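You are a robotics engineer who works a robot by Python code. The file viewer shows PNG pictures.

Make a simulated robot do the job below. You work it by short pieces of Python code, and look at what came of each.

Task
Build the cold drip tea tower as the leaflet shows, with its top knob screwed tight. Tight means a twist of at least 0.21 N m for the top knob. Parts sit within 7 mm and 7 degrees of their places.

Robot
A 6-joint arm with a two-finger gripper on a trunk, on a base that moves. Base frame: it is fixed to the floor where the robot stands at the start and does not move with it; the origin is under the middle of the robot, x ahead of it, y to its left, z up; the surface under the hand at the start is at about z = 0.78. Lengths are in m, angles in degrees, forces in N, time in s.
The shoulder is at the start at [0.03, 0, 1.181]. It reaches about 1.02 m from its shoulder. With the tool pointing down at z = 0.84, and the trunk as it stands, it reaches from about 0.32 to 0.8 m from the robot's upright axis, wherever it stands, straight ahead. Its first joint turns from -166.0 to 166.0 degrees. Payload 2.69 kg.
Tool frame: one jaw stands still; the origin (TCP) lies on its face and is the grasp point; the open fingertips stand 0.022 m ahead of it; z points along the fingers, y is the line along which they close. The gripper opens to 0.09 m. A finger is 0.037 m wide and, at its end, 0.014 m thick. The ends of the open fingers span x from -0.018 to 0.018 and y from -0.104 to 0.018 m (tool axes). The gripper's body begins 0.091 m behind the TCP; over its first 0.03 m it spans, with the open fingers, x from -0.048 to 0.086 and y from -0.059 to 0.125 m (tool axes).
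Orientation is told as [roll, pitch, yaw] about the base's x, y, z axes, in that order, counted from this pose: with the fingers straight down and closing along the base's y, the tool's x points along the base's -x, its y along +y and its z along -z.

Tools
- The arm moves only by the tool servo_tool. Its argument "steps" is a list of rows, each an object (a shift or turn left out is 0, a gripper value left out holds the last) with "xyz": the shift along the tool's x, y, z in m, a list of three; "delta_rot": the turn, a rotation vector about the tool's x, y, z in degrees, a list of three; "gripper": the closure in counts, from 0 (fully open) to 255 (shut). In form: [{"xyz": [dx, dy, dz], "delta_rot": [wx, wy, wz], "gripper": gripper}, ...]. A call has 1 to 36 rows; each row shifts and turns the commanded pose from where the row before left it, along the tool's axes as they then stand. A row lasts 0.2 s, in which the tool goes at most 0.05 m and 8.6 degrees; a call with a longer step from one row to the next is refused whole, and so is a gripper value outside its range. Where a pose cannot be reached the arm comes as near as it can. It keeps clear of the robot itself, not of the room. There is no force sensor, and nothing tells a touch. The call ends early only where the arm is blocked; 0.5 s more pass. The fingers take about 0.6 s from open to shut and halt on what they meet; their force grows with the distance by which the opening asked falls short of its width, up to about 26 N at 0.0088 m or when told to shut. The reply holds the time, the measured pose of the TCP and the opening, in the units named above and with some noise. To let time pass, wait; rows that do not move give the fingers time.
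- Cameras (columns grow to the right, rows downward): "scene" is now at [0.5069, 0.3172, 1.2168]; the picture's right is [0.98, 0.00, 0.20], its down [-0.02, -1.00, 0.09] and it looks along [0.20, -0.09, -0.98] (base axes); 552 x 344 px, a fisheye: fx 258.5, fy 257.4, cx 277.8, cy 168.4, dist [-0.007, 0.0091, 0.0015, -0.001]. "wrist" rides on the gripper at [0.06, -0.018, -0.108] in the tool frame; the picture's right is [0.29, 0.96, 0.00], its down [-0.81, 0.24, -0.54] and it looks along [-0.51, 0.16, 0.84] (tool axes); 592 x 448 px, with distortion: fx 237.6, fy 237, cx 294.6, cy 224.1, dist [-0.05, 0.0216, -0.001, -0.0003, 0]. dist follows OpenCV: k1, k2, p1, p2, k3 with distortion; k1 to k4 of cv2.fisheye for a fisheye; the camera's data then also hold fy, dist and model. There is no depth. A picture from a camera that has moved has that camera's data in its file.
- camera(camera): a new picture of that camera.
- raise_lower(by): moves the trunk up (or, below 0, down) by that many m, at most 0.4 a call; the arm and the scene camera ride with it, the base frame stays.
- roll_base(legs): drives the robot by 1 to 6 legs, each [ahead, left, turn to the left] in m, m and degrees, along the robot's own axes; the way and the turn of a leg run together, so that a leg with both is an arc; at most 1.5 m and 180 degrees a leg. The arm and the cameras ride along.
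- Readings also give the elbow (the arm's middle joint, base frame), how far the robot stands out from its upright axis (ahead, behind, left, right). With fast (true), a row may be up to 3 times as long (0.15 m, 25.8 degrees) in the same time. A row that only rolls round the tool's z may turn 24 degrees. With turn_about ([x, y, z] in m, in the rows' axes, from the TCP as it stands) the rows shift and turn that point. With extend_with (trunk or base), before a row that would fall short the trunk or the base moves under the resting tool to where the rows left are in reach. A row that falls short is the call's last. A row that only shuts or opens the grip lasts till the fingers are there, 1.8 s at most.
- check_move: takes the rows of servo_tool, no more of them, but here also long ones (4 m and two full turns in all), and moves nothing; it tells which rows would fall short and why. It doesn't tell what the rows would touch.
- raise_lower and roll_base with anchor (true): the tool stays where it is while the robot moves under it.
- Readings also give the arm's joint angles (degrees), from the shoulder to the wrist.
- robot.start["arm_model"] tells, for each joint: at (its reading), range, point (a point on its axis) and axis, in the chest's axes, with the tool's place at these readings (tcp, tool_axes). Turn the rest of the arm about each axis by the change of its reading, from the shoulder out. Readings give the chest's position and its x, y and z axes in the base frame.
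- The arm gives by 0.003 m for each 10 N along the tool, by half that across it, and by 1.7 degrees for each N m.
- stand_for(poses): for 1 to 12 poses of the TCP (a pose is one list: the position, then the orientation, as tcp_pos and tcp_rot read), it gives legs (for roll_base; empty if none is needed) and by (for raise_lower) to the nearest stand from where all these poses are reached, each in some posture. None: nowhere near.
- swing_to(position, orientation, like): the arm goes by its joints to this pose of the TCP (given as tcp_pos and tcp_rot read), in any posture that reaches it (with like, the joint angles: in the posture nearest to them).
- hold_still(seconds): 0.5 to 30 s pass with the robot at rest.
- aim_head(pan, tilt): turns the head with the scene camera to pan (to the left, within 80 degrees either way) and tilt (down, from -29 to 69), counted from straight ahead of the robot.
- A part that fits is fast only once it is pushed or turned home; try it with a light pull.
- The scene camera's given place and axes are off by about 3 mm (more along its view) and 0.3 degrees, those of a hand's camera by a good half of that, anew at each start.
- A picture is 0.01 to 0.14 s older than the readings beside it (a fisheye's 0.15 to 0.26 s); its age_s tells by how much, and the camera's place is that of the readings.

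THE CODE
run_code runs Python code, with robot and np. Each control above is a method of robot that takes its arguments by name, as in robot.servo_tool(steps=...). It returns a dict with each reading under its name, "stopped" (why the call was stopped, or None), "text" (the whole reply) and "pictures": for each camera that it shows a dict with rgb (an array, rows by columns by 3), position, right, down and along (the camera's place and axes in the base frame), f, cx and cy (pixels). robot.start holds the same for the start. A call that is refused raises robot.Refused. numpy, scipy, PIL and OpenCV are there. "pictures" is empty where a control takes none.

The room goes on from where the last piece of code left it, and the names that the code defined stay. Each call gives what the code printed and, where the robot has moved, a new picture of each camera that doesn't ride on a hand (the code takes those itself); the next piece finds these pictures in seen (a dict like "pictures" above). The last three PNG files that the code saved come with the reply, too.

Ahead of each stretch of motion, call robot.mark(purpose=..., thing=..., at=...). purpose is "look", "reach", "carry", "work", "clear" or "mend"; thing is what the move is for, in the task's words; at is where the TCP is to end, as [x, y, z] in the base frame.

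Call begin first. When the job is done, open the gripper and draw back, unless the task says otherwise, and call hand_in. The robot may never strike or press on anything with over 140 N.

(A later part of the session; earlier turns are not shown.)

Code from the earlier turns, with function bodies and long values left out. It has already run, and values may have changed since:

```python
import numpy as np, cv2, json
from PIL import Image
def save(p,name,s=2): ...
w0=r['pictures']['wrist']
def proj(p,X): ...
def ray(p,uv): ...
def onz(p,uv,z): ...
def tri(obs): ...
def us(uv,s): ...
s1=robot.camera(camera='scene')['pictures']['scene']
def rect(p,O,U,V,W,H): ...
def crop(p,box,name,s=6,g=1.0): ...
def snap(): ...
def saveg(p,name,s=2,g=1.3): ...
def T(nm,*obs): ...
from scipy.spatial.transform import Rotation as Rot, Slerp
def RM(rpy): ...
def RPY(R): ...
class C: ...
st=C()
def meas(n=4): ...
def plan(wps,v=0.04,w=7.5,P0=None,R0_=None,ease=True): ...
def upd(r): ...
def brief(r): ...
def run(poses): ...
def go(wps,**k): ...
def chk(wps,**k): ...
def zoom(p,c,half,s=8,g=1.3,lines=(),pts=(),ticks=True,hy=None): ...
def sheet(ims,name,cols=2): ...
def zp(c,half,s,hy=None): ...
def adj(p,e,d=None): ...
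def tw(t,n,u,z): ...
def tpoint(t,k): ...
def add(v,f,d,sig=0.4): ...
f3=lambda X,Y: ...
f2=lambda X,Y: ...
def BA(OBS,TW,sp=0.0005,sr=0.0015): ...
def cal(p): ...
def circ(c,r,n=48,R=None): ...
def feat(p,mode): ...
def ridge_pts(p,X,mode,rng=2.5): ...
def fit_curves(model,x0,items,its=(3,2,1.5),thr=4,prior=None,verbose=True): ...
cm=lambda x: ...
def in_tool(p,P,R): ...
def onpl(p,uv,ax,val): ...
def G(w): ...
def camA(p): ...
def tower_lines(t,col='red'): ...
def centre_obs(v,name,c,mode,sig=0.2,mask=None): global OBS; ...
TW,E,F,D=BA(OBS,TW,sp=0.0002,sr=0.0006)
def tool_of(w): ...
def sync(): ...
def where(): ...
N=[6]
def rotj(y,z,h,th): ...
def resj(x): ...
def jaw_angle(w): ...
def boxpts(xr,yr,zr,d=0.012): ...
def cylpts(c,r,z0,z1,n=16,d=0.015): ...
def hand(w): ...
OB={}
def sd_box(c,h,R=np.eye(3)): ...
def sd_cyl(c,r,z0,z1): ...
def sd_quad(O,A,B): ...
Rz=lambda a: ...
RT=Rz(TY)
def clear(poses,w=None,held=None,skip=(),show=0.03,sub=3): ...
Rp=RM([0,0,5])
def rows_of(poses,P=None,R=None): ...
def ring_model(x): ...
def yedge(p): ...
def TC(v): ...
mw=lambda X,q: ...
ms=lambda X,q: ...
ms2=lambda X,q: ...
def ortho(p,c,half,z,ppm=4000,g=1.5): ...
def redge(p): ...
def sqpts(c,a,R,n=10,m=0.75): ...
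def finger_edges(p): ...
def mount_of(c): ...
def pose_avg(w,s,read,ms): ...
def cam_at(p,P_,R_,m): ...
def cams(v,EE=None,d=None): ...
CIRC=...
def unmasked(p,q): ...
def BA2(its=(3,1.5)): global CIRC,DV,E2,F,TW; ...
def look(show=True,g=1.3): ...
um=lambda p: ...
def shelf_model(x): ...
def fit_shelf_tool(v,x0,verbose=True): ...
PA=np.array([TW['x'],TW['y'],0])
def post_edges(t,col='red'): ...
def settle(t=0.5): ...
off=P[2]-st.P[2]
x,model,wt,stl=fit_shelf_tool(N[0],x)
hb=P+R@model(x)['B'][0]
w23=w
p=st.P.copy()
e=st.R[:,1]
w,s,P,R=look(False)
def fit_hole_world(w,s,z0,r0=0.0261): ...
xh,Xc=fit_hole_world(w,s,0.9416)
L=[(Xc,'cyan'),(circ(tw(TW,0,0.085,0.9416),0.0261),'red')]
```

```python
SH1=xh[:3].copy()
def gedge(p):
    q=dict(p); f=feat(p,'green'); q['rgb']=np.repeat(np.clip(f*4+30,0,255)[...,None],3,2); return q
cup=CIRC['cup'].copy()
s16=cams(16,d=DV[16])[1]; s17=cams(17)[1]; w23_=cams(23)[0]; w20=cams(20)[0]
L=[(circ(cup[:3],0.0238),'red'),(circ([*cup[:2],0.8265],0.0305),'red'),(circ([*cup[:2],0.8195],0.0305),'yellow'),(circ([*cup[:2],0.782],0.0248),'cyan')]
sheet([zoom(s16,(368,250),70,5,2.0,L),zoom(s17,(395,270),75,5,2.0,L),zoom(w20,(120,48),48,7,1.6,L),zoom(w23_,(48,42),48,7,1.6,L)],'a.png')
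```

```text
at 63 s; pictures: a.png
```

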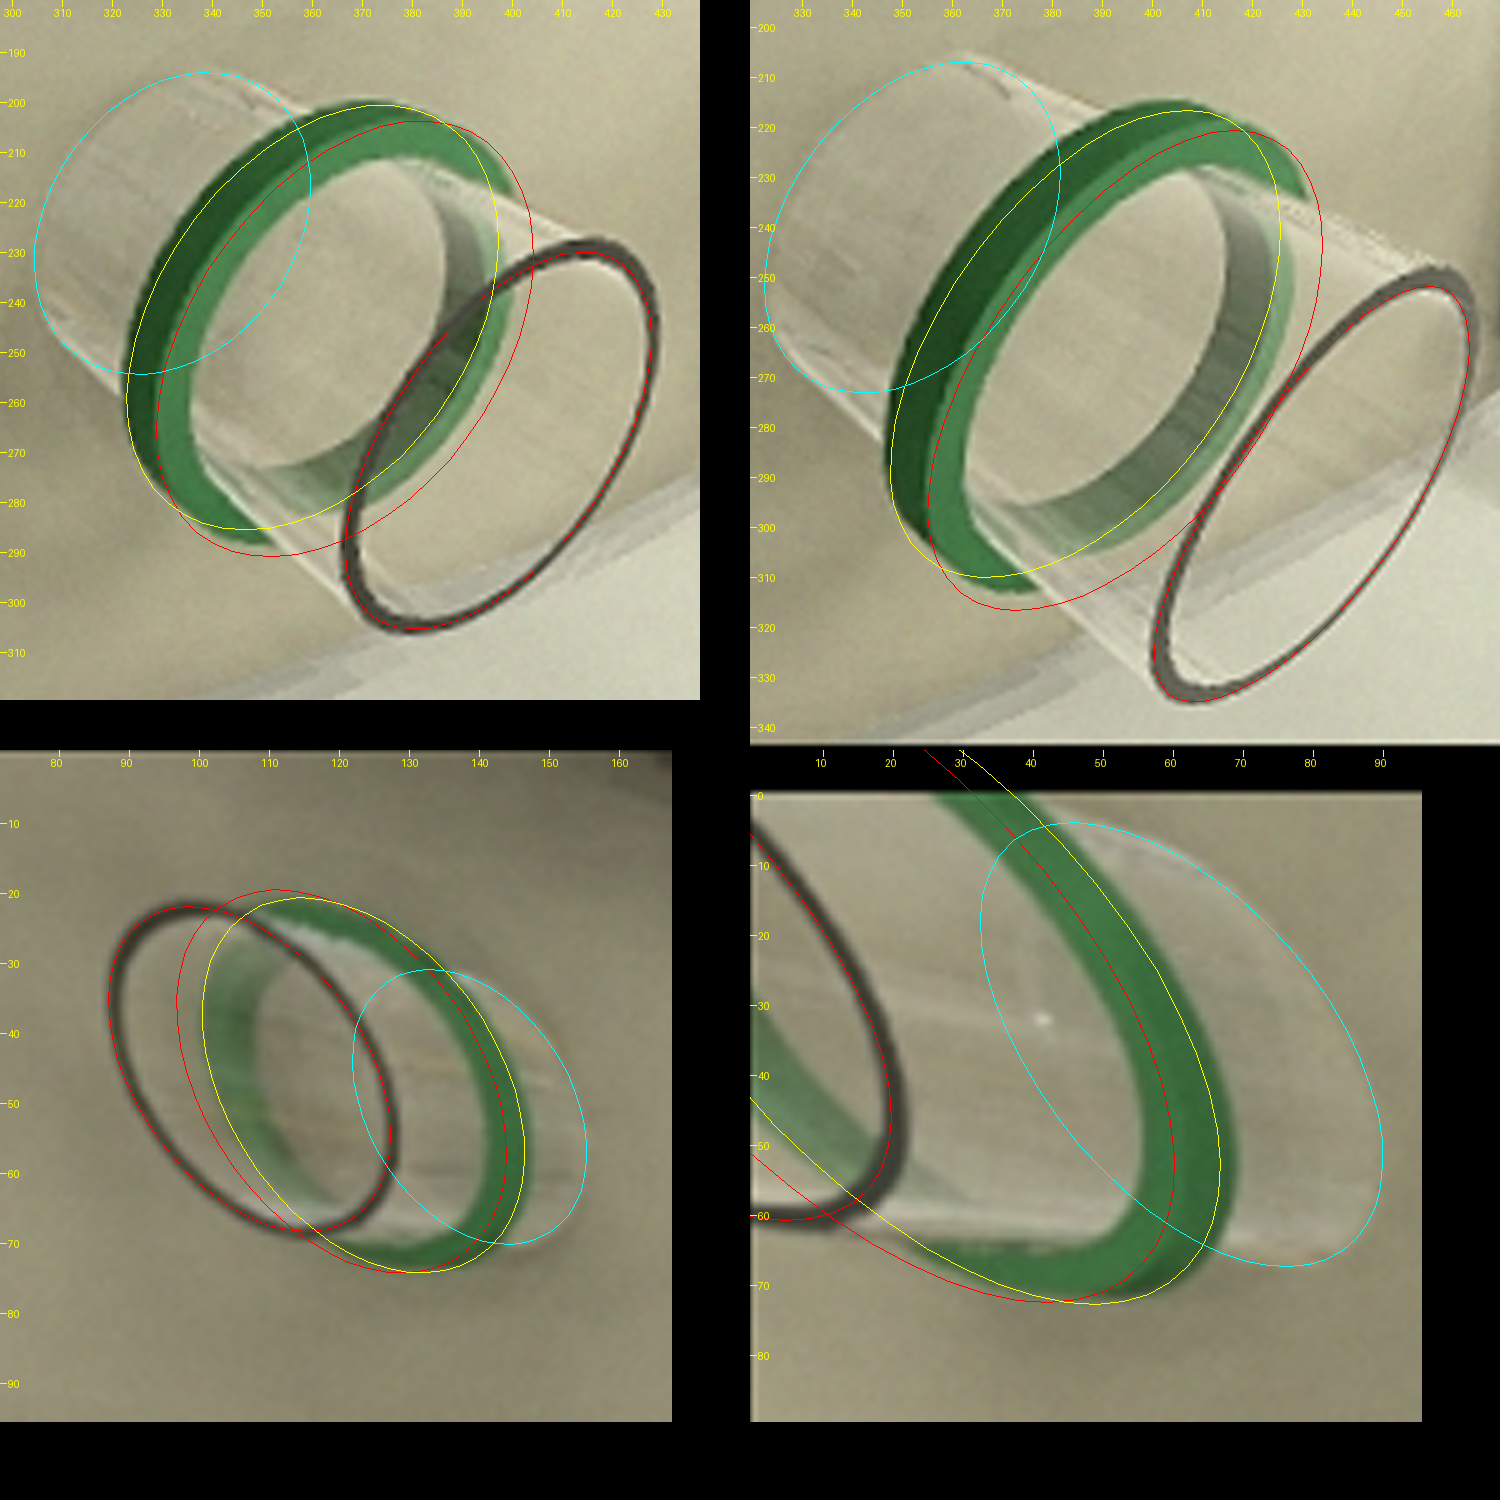

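```python
OB['shelf1']=sd_box(tw(TW,0,0.052,0.937),[.038,.072,.007],RT); OB['sleeve1']=sd_box(tw(TW,0,0,0.953),[.015,.015,.01],RT)
CUP=np.array([0.7592,-0.5975,0.8537]); OB['cup']=sd_cyl(CUP,0.025,0.78,0.854); OB['collar']=sd_cyl(CUP,0.03,0.817,0.8235)
Pg=CUP+Rp@np.array([0,0.0255,0])+[0,0,-0.003]
p=st.P.copy()
wp=[(p+[0,0,0.03],None,None,0.03),(p+[-0.03,0,0.12],None),([0.745,-0.46,1.09],Rp,G(0.066)),(Pg+[-0.002,0.01,0.13],Rp),(Pg+Rp[:,1]*0.003+[0,0,0.04],Rp,None,0.03)]
ps=plan(wp); clear(ps); chk(wp)
robot.mark(purpose='reach',thing='green-banded cup',at=[float(v) for v in Pg])
```

```text
16 rows; clear mm: [('body/post3', 1, 0), ('fixed/post2', 4, 2), ('fixed/post3', 6, 2), ('fixed/sleeve1', 10, 0), ('moving/sleeve1', 13, 0), ('fixed/cup', 15, 15), ('moving/post2', 16, 0), ('moving/post3', 18, 0), ('head/wall', 20, 0), ('body/post2', 24, 0), ('moving/cup', 25, 15), ('fixed/shelf1', 29, 0), ('moving/shelf1', 29, 0), ('head/post3', 29, 9)]
every row is in reach
at 63 s; pictures: scene
```

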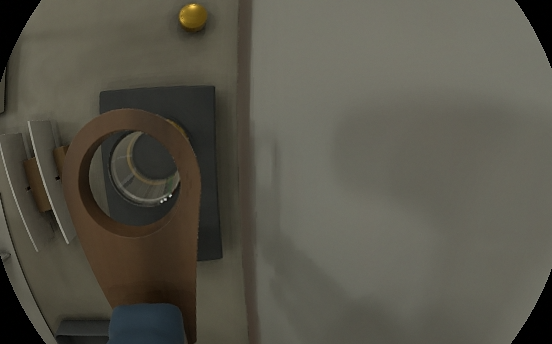

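```python
wp=[(p+st.R[:,1]*0.003+[0,0,0.03],None,None,0.03),(p+st.R[:,0]*0.03+st.R[:,1]*0.004+[0,0,0.125],None),([0.745,-0.46,1.09],Rp,G(0.066)),(Pg+[-0.002,0.01,0.13],Rp),(Pg+Rp[:,1]*0.003+[0,0,0.04],Rp,None,0.03)]
ps=plan(wp); clear(ps,show=0.016); r=run(ps)
w,s,P,R=look(False)
x,d=fit_curves(cm,[*CUP,0.0238],[(w,'c','dark',um(w))],its=(4,2.5,1.5),prior=lambda x:np.array([(x[3]-0.0238)*1e4]))
print('rim in tool',R.T@(x[:3]-P)); xc=x
L=[(circ(x[:3],0.0238),'red'),(circ([*x[:2],0.782],0.0248),'cyan')]
sheet([zoom(w,(255,165),66,6,1.6,L),zoom(s,(165,280),66,6,2.0,L)],'a.png')
```

```text
17 rows; clear mm: [('body/post3', 0, 0), ('fixed/sleeve1', 5, 0), ('fixed/post2', 6, 0), ('fixed/post3', 8, 0), ('moving/sleeve1', 9, 0), ('moving/post2', 12, 3), ('moving/post3', 14, 3), ('fixed/cup', 15, 16)]
t 67.3 tcp [0.7576, -0.5699, 0.8885] [-0.1, 0.0, 5.2] w 0.0655 J [14.4, 58.1, 0.0, 76.0, -0.1, 45.5, -19.8] out [0.738, 0.27, 0.27, 0.27] stopped None
   meas-cmd mm [ 0.9 -0.8 -2.2] deg [-0.1  -0.01  0.2 ]
view 25 pose [ 0.7578 -0.5694  0.8887] [-0.1  -0.08  5.15] pose-cmd mm [ 1.1 -0.3 -2. ] deg [-0.09 -0.09  0.15]
fit [ 0.7589 -0.5974  0.855   0.0238] med|r| 0.17 n [45]
rim in tool [ 0.0015 -0.0279  0.0338]
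at 67 s; pictures: scene, a.png
```

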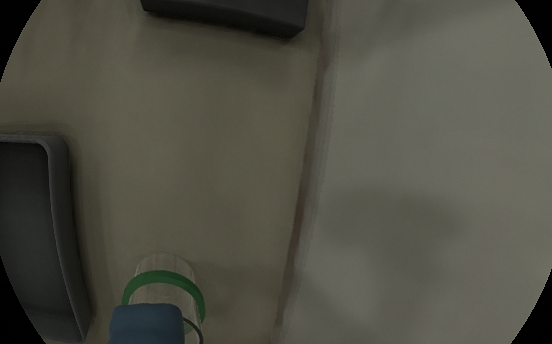

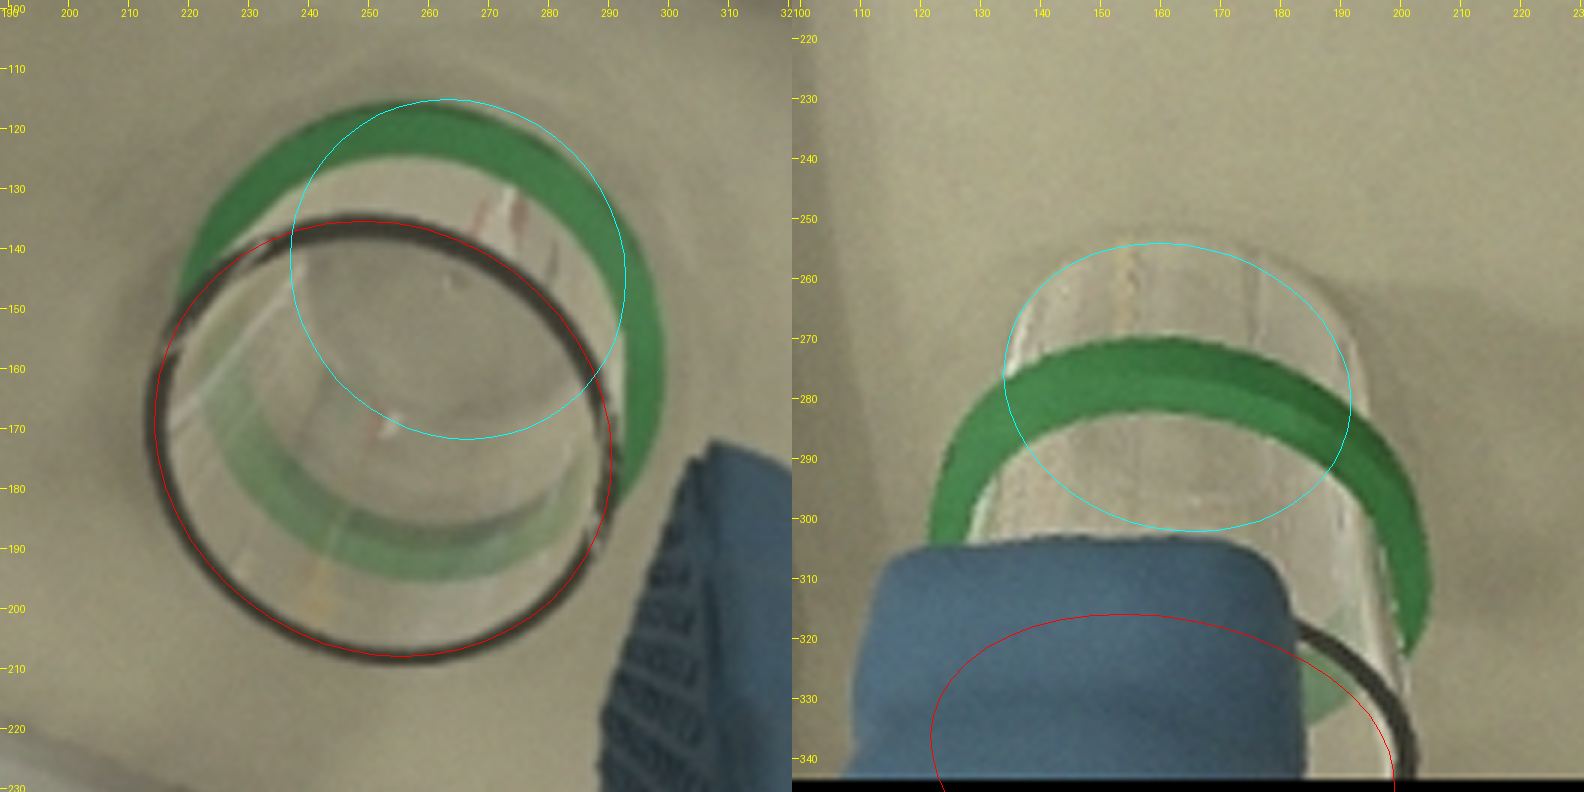

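```python
p=st.P.copy(); Rr=st.R
r=go([(p+Rr@[0.001,0,0.026],None,None,0.015),(p+Rr@[0.001,-0.0026,0.0372],None,None,0.007),(None,None,255),(None,None,255)])
w,s,P,R=look(False); zg=P[2]
robot.mark(purpose='carry',thing='green-banded cup',at=[0.80,-0.243,0.978])
r=go([(st.P+[0,0,0.03],None,None,0.012)])
w2,s2_,P,R=look(False)
def fit_rim_tool(v,x0,r0):
    w,s,P,R=cams(v); wt=in_tool(w,P,R)
    x,d=fit_curves(lambda x:{'c':circ(x[:3],r0)},x0,[(wt,'c','dark')],its=(4,2.5,1.5)); return x,wt,in_tool(s,P,R)
xr,wt,stl=fit_rim_tool(N[0],[0,-0.0245,-0.003],0.0238)
L=[(circ(xr,0.0238),'red'),(circ(xr+[0,0,0.0715],0.0248),'cyan'),(circ(xr+[0,0,0.0302],0.030),'red')]
sheet([zoom(w,(250,190),75,5,1.6),zoom(wt,(250,190),75,5,1.6,L),zoom(stl,(165,290),62,6,2.0,L)],'a.png',3)
```

```text
t 69.5 tcp [0.7565, -0.5717, 0.851] [0.1, 0.0, 5.2] w 0.0484 J [14.7, 61.9, 0.0, 74.7, 0.2, 43.2, -20.3] out [0.737, 0.27, 0.27, 0.27] stopped None
   meas-cmd mm [ 0.6  0.1 -2.5] deg [0.1  0.01 0.2 ]
view 26 pose [ 0.7565 -0.5718  0.8512] [ 0.12 -0.04  5.18] pose-cmd mm [ 0.6 -0.1 -2.3] deg [ 0.12 -0.02  0.18]
t 70.5 tcp [0.7574, -0.573, 0.8814] [0.2, 0.1, 5.2] w 0.0484 J [14.8, 59.0, 0.0, 75.3, 0.2, 45.6, -20.4] out [0.738, 0.27, 0.27, 0.27] stopped None
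   meas-cmd mm [ 1.5 -1.2 -2.1] deg [0.19 0.12 0.2 ]
view 27 pose [ 0.758  -0.5728  0.8816] [0.18 0.09 5.18] pose-cmd mm [ 2.  -1.  -1.9] deg [0.17 0.11 0.18]
fit [-0.0002 -0.0241 -0.0037] med|r| 0.27 n [39]
at 70 s; pictures: scene
```

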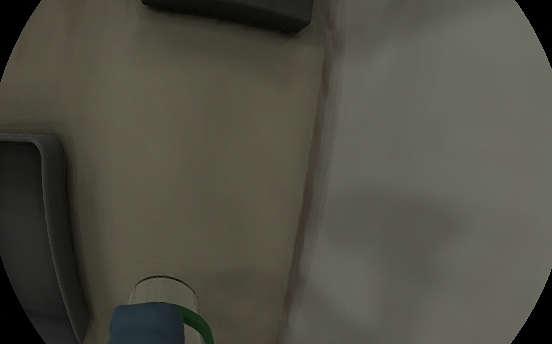

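```python
sheet([zoom(wt,(250,190),75,5,1.6,L),zoom(stl,(165,290),62,6,2.0,L)],'b.png',2)
del OB['cup'],OB['collar']
held=np.r_[cylpts((0,-0.0243),0.025,-0.003,0.068),cylpts((0,-0.0243),0.03,0.027,0.033)]
CB=xr+[0,0,0.0715]
Pa=SH1-Rp@CB+[0,0,0.010]
print(Pa)
wp=[([0.74,-0.55,0.99],Rp),([0.70,-0.44,1.10],Rp),([0.705,-0.31,1.11],Rp),([0.77,-0.245,1.08],Rp),(Pa+[0,0,0.015],Rp),(Pa,Rp,None,0.015)]
ps=plan(wp); clear(ps,0.0484,held); clear([(Pa+[0,0,-0.045],Rp,255)],0.06,None,sub=1)
```

```text
[ 0.7996 -0.2438  1.0214]
18 rows; clear mm: [('held/shelf1', 9, 17), ('head/post3', 26, 4), ('moving/post3', 26, 14), ('moving/post2', 27, 17)]
1 rows; clear mm: [('fixed/shelf1', 10, 0), ('moving/shelf1', 12, 0), ('moving/sleeve1', 18, 0), ('moving/post2', 19, 0), ('moving/post3', 28, 0)]
at 70 s; pictures: b.png
```

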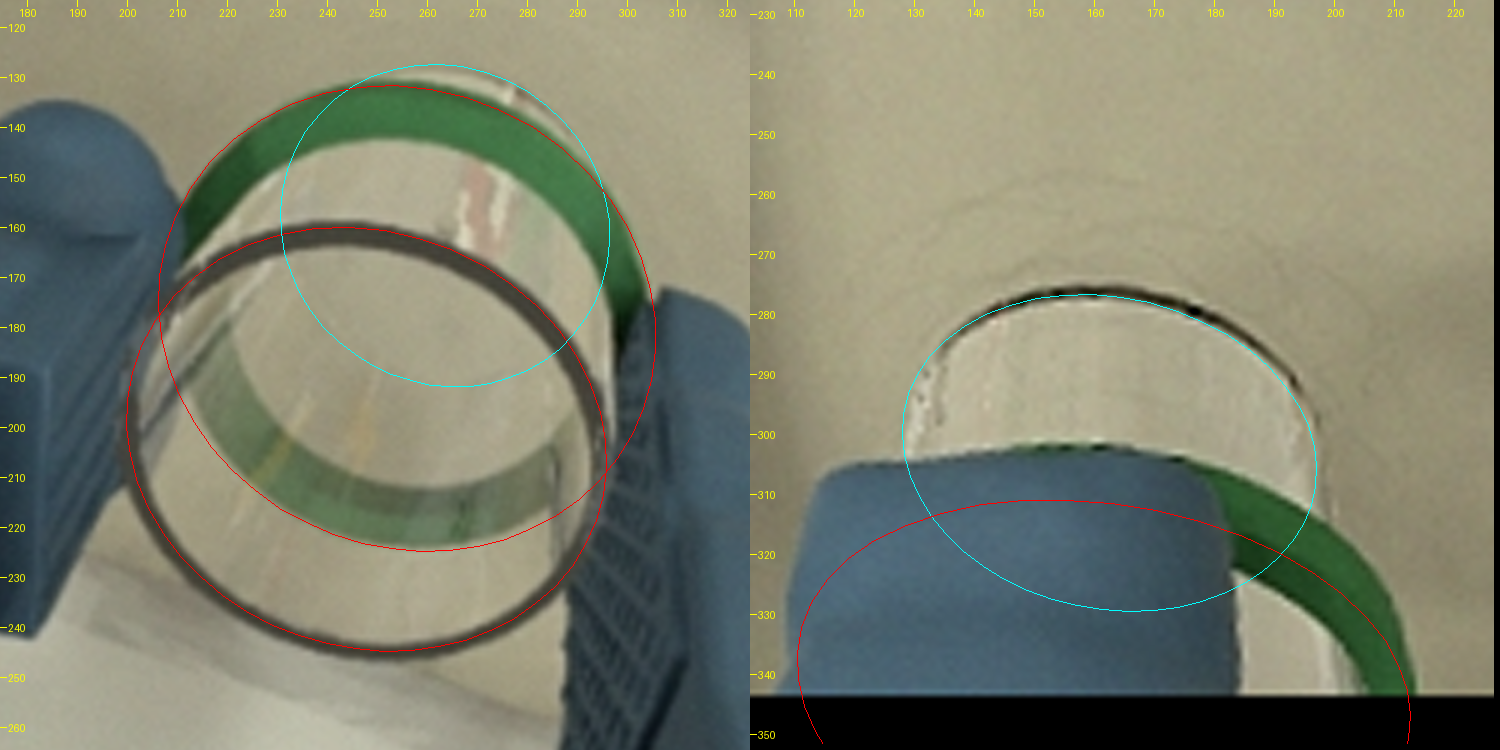

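```python
r=run(ps); settle()
w,s,P,R=look(False)
wt,stl=in_tool(w,P,R),in_tool(s,P,R)
xr2,_,_=fit_rim_tool(N[0],xr,0.0238)
h0=R.T@(SH1-P); print('hole in tool (model)',h0,'cup foot',xr2+[0,0,0.0715])
L=[(circ(xr+[0,0,0.0715],0.0248),'cyan'),(circ(h0,0.0261),'red')]
zoom(wt,(265,155),60,10,1.8,L).save('a.png'); zoom(stl,(165,290),62,10,2.0,L,hy=54).save('b.png')
```

```text
t 75.1 tcp [0.7993, -0.2443, 1.0193] [0.0, -0.1, 5.1] w 0.0484 J [-13.1, 52.8, 0.0, 64.2, -0.2, 62.8, 7.8] out [0.778, 0.27, 0.286, 0.27] stopped None
   meas-cmd mm [-0.3 -0.5 -2.1] deg [ 0.01 -0.1   0.1 ]
t 75.6 tcp [0.7994, -0.2441, 1.0194] [0.0, -0.1, 5.1] w 0.0484 J [-13.1, 52.8, 0.0, 64.1, -0.2, 62.8, 7.8] out [0.778, 0.27, 0.286, 0.27] stopped None
   meas-cmd mm [-0.2 -0.3 -2. ] deg [ 0.01 -0.1   0.1 ]
view 28 pose [ 0.7994 -0.2441  1.0195] [-0.1  -0.1   5.12] pose-cmd mm [-0.2 -0.3 -1.9] deg [-0.09 -0.1   0.12]
fit [ 0.0001 -0.0243 -0.0044] med|r| 0.15 n [37]
hole in tool (model) [-0.0003 -0.0237  0.0759] cup foot [ 0.0001 -0.0243  0.0671]
at 76 s; pictures: scene, a.png, b.png
```

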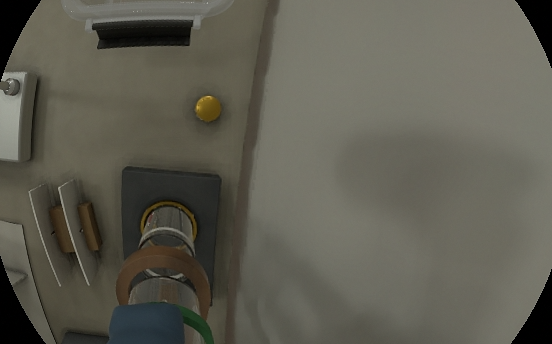

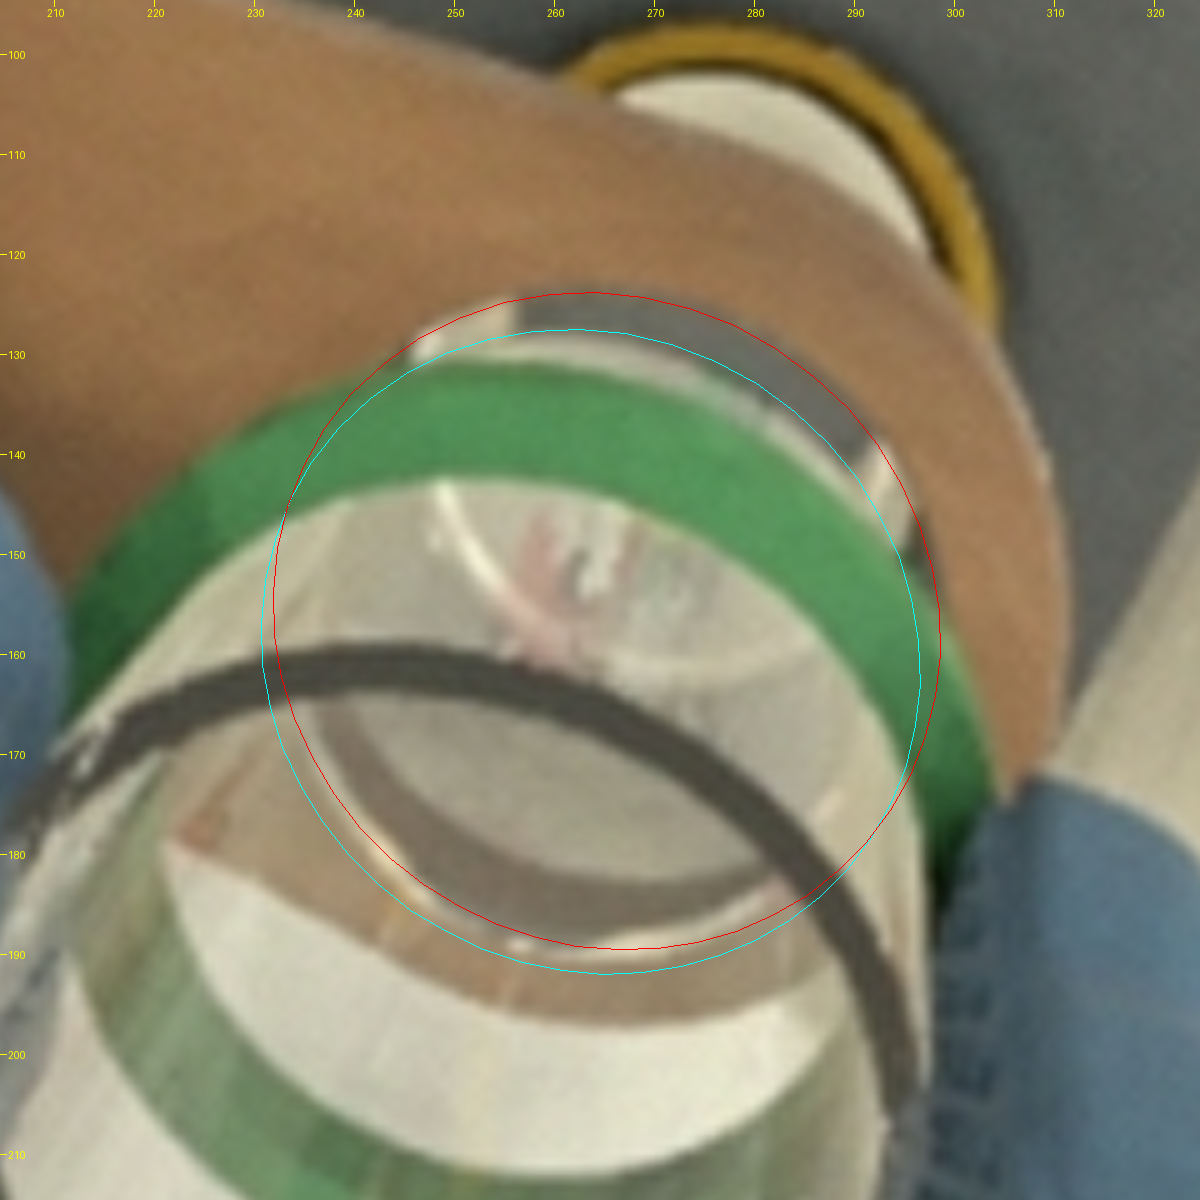

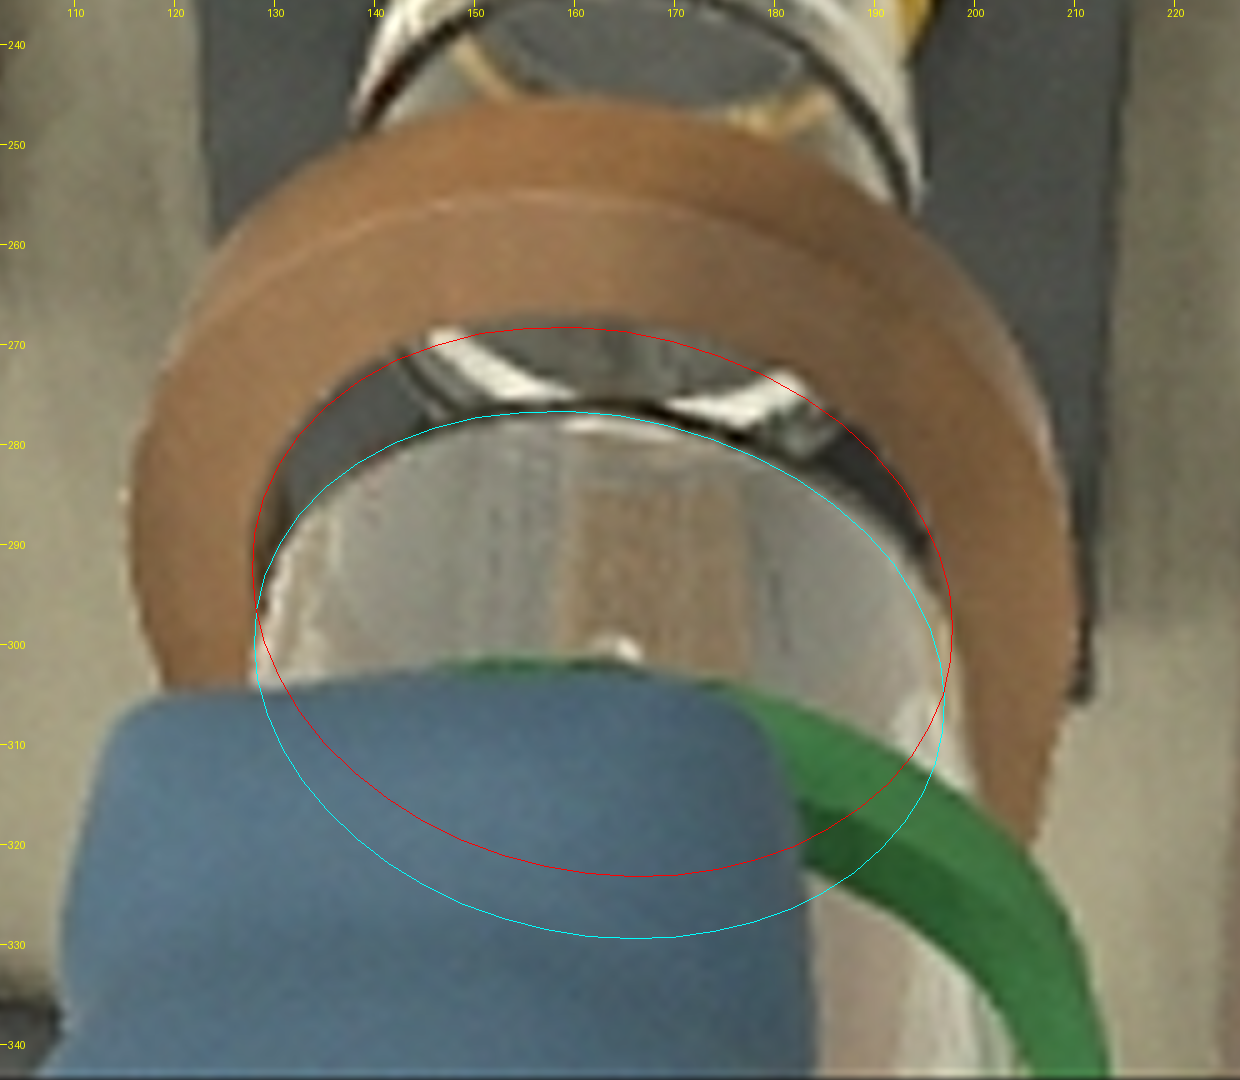

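```python
p=st.P+st.R@[0,0.0003,0]
r=go([(p+[0,0,-0.012],None,None,0.004)])
if (st.mP-st.P)[2]<0.0005:
    r=go([(p+[0,0,-0.036],None,None,0.008),(p+[0,0,-0.0435],None,None,0.004)])
w,s,P,R=look(False)
sheet([zoom(w,(250,180),85,4,1.6),zoom(s,(165,280),64,6,2.0)],'c.png',2)
```

```text
t 76.9 tcp [0.7996, -0.2445, 1.0069] [-0.1, 0.0, 5.1] w 0.0484 J [-13.1, 53.8, 0.0, 64.1, -0.2, 61.9, 7.8] out [0.779, 0.27, 0.286, 0.27] stopped None
   meas-cmd mm [-0.  -1.  -2.5] deg [-0.1  -0.01  0.1 ]
t 78.3 tcp [0.7996, -0.2448, 0.9782] [-0.6, 0.0, 5.1] w 0.0484 J [-13.3, 55.9, 0.0, 64.8, -0.6, 59.2, 8.2] out [0.779, 0.27, 0.287, 0.27] stopped None
   meas-cmd mm [-0.  -1.3  0.3] deg [-0.6  -0.05  0.1 ]
view 29 pose [ 0.7994 -0.2445  0.9775] [-0.56  0.02  5.06] pose-cmd mm [-0.2 -1.  -0.4] deg [-0.56 -0.03  0.06]
at 78 s; pictures: scene, c.png
```

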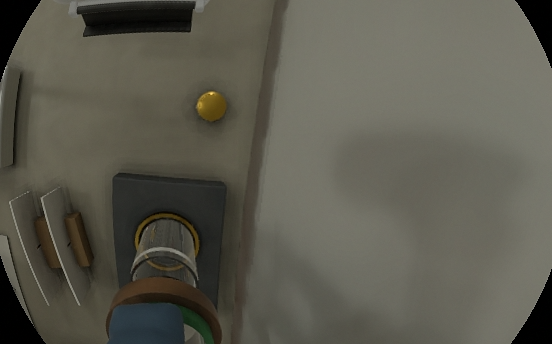

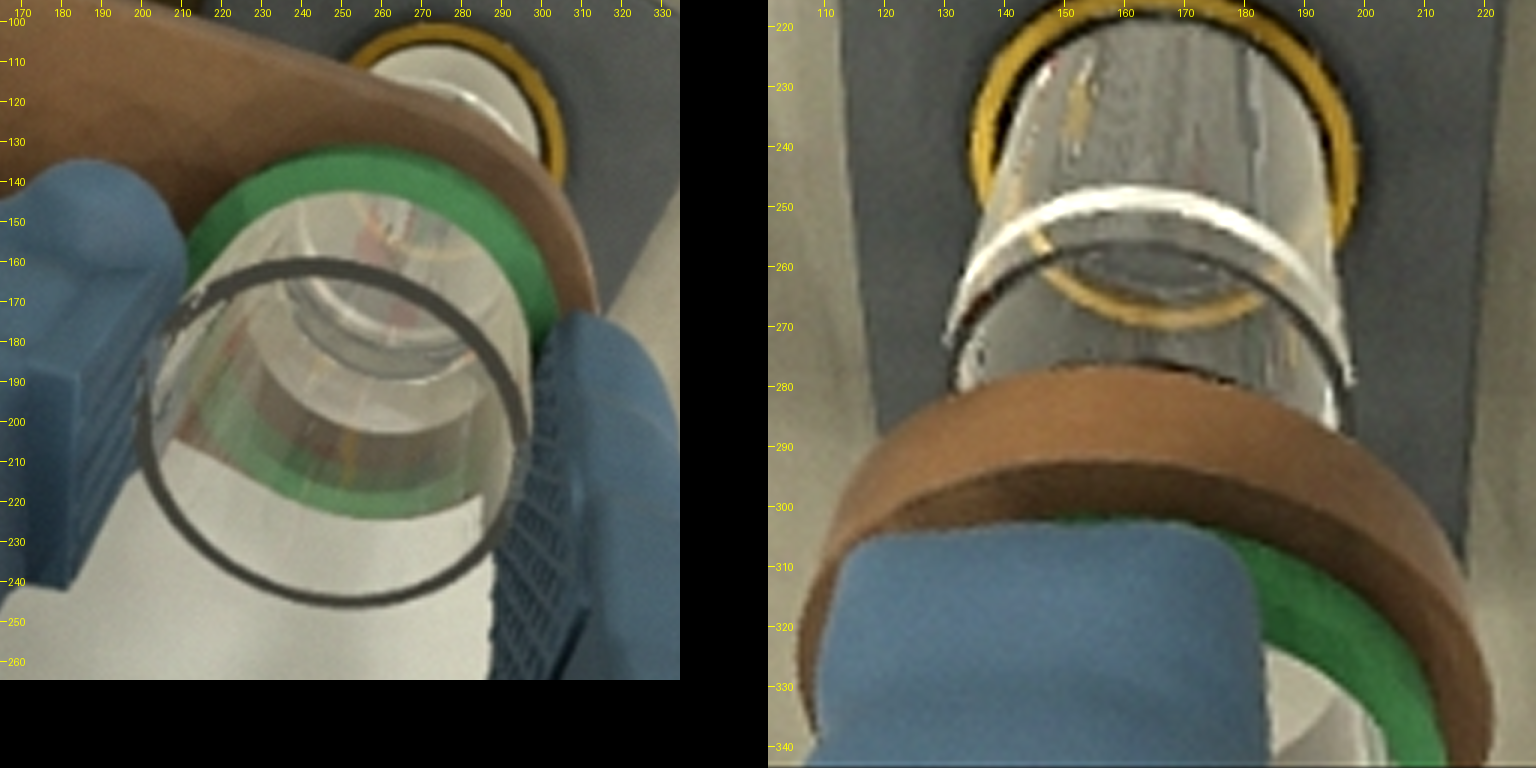

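```python
robot.mark(purpose='clear',thing='green-banded cup',at=[0.62,-0.23,1.14])
p=st.P.copy(); ty=st.R[:,1]
r=go([(p+[0,0,0.002],None,None),(None,None,G(0.058)),(p+ty*0.003+[0,0,0.008],None,None),(p+ty*0.004+[0,0,0.055],None,None,0.025)])
w,s,P,R=look(False)
x,d=fit_curves(cm,[*SH1[:2],0.9803,0.0238],[(w,'c','dark',um(w))],its=(4,2.5,1.5),prior=lambda x:np.array([(x[3]-0.0238)*1e4])); CUP2=x[:3]
L=[(circ(x[:3],0.0238),'red')]
sheet([zoom(w,(255,165),66,6,1.6,L),zoom(s,(165,280),66,6,2.0,L)],'c.png')
OB['cup']=sd_cyl(SH1,0.025,0.908,0.981)
wp=[([0.77,-0.237,1.10],None),([0.62,-0.23,1.14],RM([0,0,0]),G(0.04))]
ps=plan(wp,v=0.045); clear(ps); r=run(ps)
```

```text
t 79.9 tcp [0.7999, -0.2385, 1.0303] [-0.2, 0.0, 5.0] w 0.057 J [-13.6, 52.4, 0.0, 63.2, -0.2, 64.2, 8.3] out [0.778, 0.27, 0.291, 0.27] stopped None
   meas-cmd mm [ 0.6  1.  -2.6] deg [-0.2  -0.02  0.  ]
view 30 pose [ 0.7992 -0.2383  1.0303] [-0.17  0.    5.01] pose-cmd mm [-0.   1.2 -2.7] deg [-0.17 -0.01  0.01]
fit [ 0.8025 -0.2674  0.9803  0.0238] med|r| 0.19 n [48]
6 rows; clear mm: [('moving/post2', 27, 0), ('moving/post3', 28, 0)]
t 81.6 tcp [0.6164, -0.2266, 1.1362] [-0.4, -0.4, -0.1] w 0.0392 J [-19.4, 22.3, 0.0, 99.8, -0.4, 57.5, 19.4] out [0.604, 0.27, 0.297, 0.27] stopped None
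   meas-cmd mm [-3.6  3.4 -3.8] deg [-0.4 -0.4 -0.1]
at 82 s; pictures: scene, c.png
```

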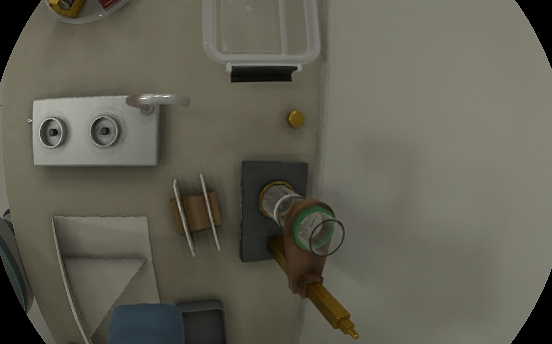

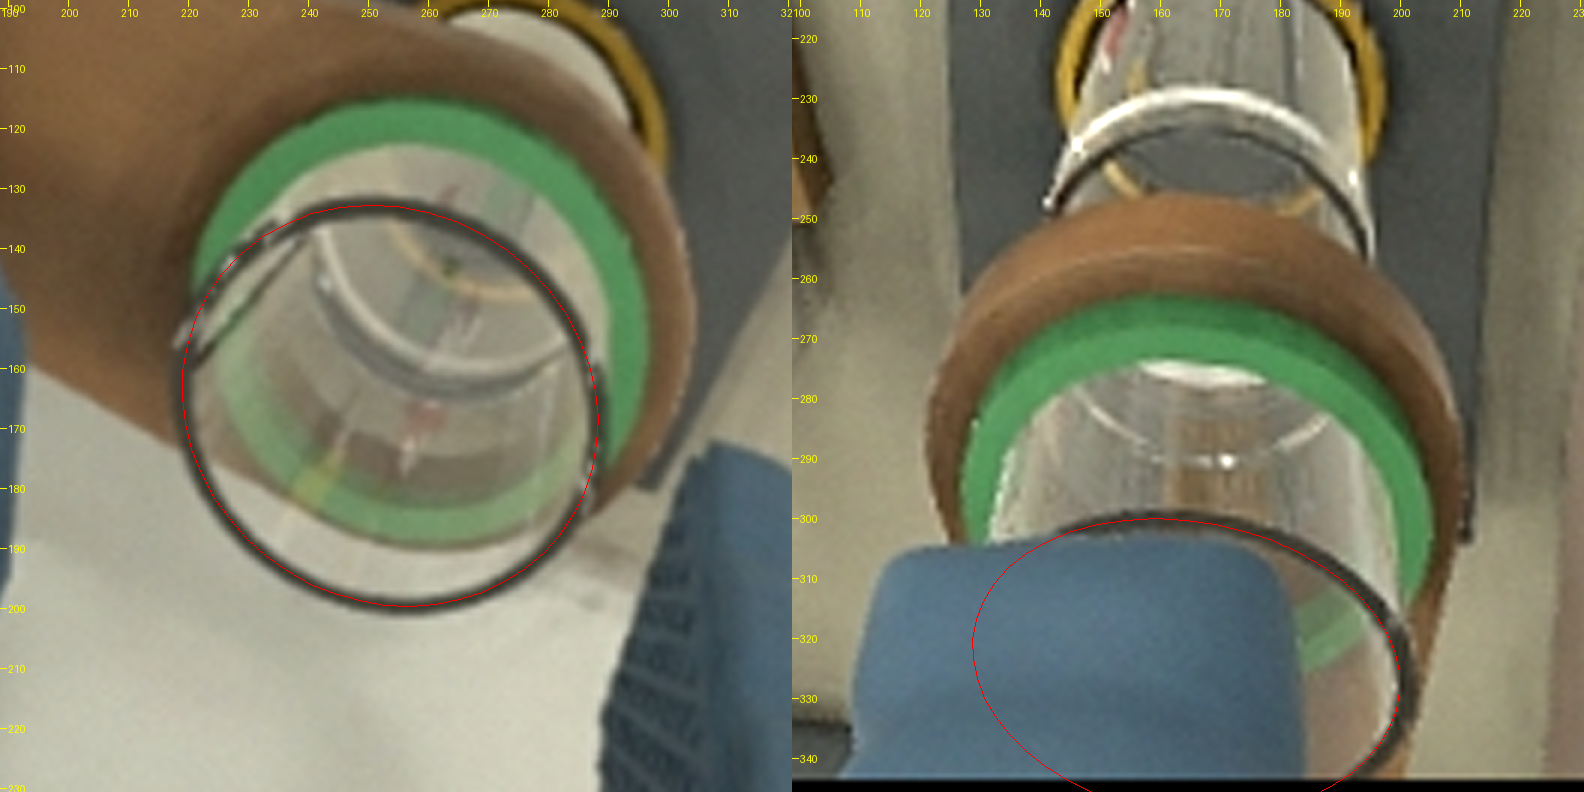

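```python
def drive(legs,**k):
    r=robot.roll_base(legs=legs,**k); upd(r); st.P=st.mP.copy(); st.R=st.mR.copy()
    print(r['robot x, y, heading'],r['stopped']); brief(r); return r
robot.mark(purpose='reach',thing='perforated disc',at=[0.616,0.62,1.136])
r=drive([[0,0.85,0]])
w,s,P,R=look(); st.P,st.R=P.copy(),R.copy()
vL=N[0]
```

```text
[0.0818, 0.4529, 0.5] None
t 86.1 tcp [0.6146, 0.6341, 1.136] [-0.2, -0.1, 0.6] w 0.0392 J [-19.3, 22.4, 0.0, 99.6, -0.3, 57.8, 19.2] out [0.604, 0.27, 0.297, 0.27] stopped None
   meas-cmd mm [0. 0. 0.] deg [0. 0. 0.]
view 31 pose [0.6155 0.6334 1.1361] [-0.25 -0.1   0.6 ] pose-cmd mm [ 0.9 -0.7  0.1] deg [-0.05  0.    0.  ]
at 86 s; pictures: scene, a.png, b.png
```

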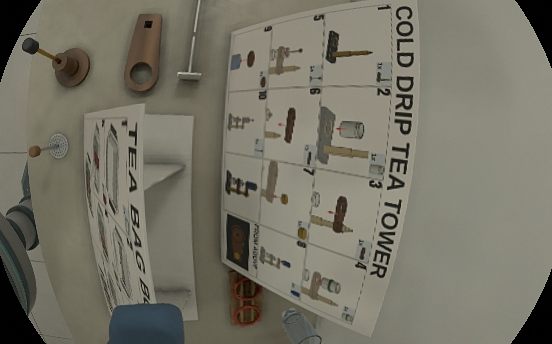

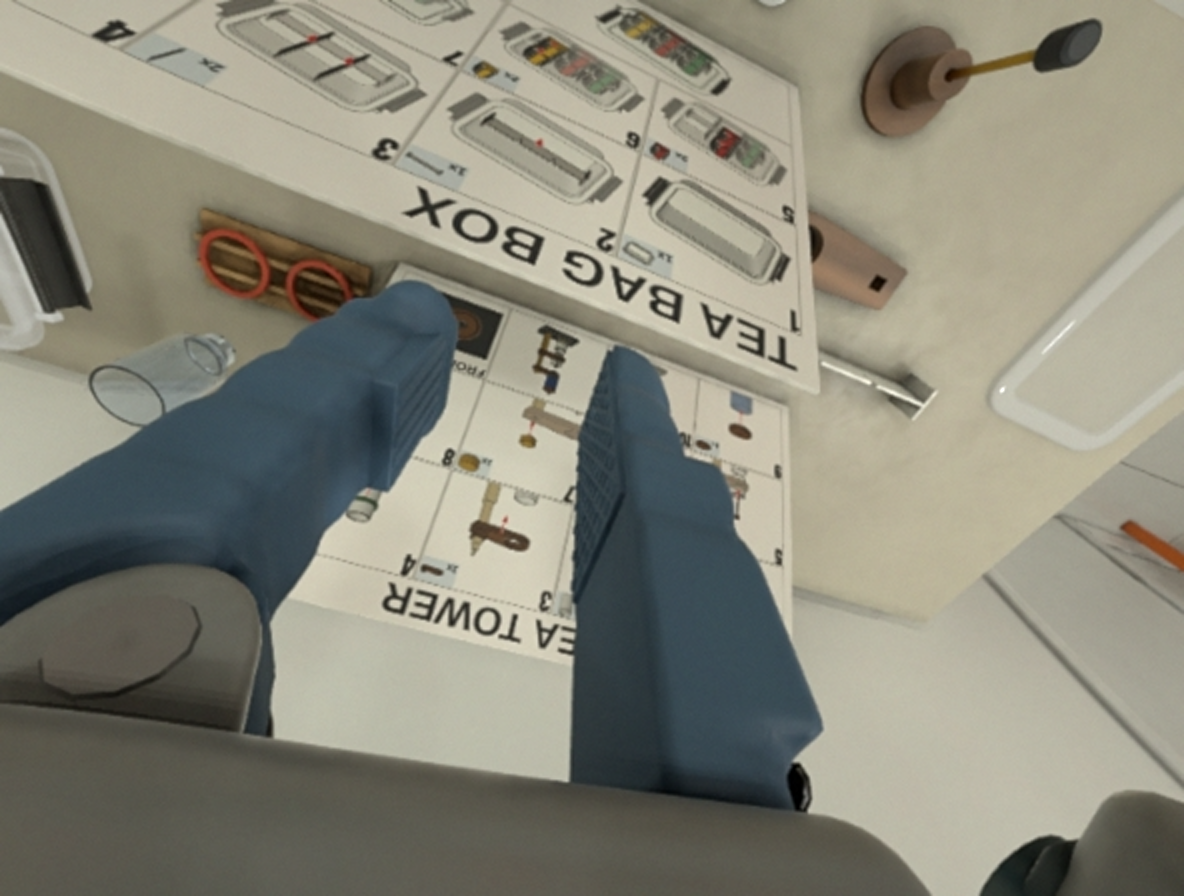

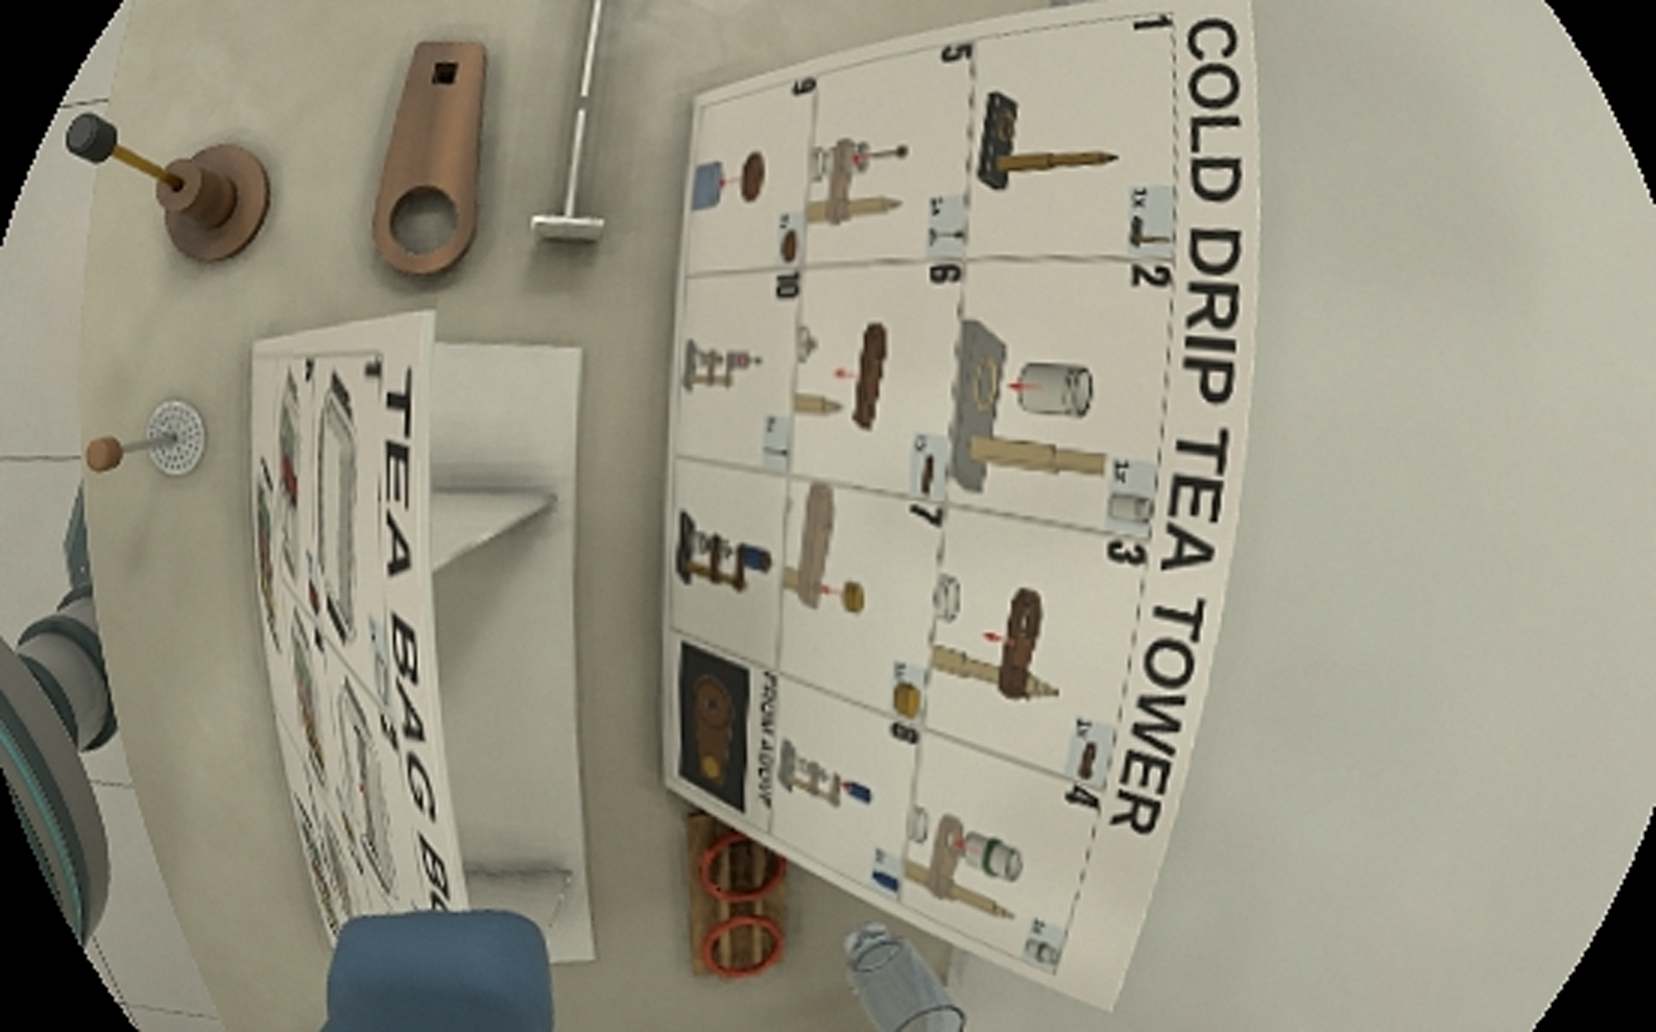

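```python
wL,sL=w,s
def stack(cam,n=8):
    ims=[robot.camera(camera=cam)['pictures'][cam]['rgb'].astype(np.float32) for i in range(n)]
    return np.mean(ims,0)
sL2=dict(sL); sL2['rgb']=stack('scene')
BL=onz(sL,us((692,96),3),0.783);BR=onz(sL,us((665,790),3),0.783);TRr=onz(sL,us((1113,1011),3),1.04); print(BL,BR,TRr)
U=BR-BL; Vd=BR-TRr; O=BL-Vd
big=rect(sL2,O,U,Vd,2400,1640); big=np.clip(big*1.35,0,255).astype(np.uint8)
Image.fromarray(big[680:1640,0:1250]).save('a.png'); Image.fromarray(big[680:1640,1150:2400]).save('b.png')
T('disc',(sL,(176,438),3),(cal(w0),(1085,307),2),(cal(s1),(661,385),3))
T('disc knob',(sL,(103,453),3),(cal(s1),(651,310),3))
T('needle knob',(sL,(86,134),3),(wL,(1080,42),2))
T('holder top',(sL,(178,186),3),(wL,(952,73),2))
T('sq hole',(sL,(445,73),3),(wL,(879,283),2))
print('round hole',onz(sL,us((424,218),3),0.797),'tea leaf corners',onz(sL,us((252,342),3),0.782),onz(sL,us((582,348),3),0.782))
T('tea leaf top left',(sL,(436,311),3),(wL,(820,393),2))
```

```text
[0.7164 0.8904 0.783 ] [0.6926 0.4666 0.783 ] [0.8474 0.4561 1.04  ]
disc [0.4086 0.7063 0.7833] [[np.float64(-1.0), np.float64(-0.1)], [np.float64(-1.0), np.float64(-0.2)], [np.float64(0.7), np.float64(-0.3)]]
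disc knob [0.4083 0.7069 0.8639] [[np.float64(-0.4), np.float64(-0.1)], [np.float64(0.2), np.float64(0.2)]]
needle knob [0.4339 0.8425 0.9229] [[np.float64(-1.0), np.float64(-0.9)], [np.float64(-2.9), np.float64(1.4)]]
holder top [0.4355 0.8384 0.8316] [[np.float64(-0.8), np.float64(-0.7)], [np.float64(-1.7), np.float64(0.9)]]
sq hole [0.5739 0.8997 0.7951] [[np.float64(-0.7), np.float64(-0.7)], [np.float64(-1.1), np.float64(0.4)]]
round hole [0.5702 0.8147 0.797 ] tea leaf corners [0.4645 0.7558 0.782 ] [0.6578 0.7419 0.782 ]
tea leaf top left [0.6162 0.7455 1.0433] [[np.float64(-2.0), np.float64(-1.5)], [np.float64(-1.8), np.float64(0.8)]]
at 86 s; pictures: a.png, b.png
```

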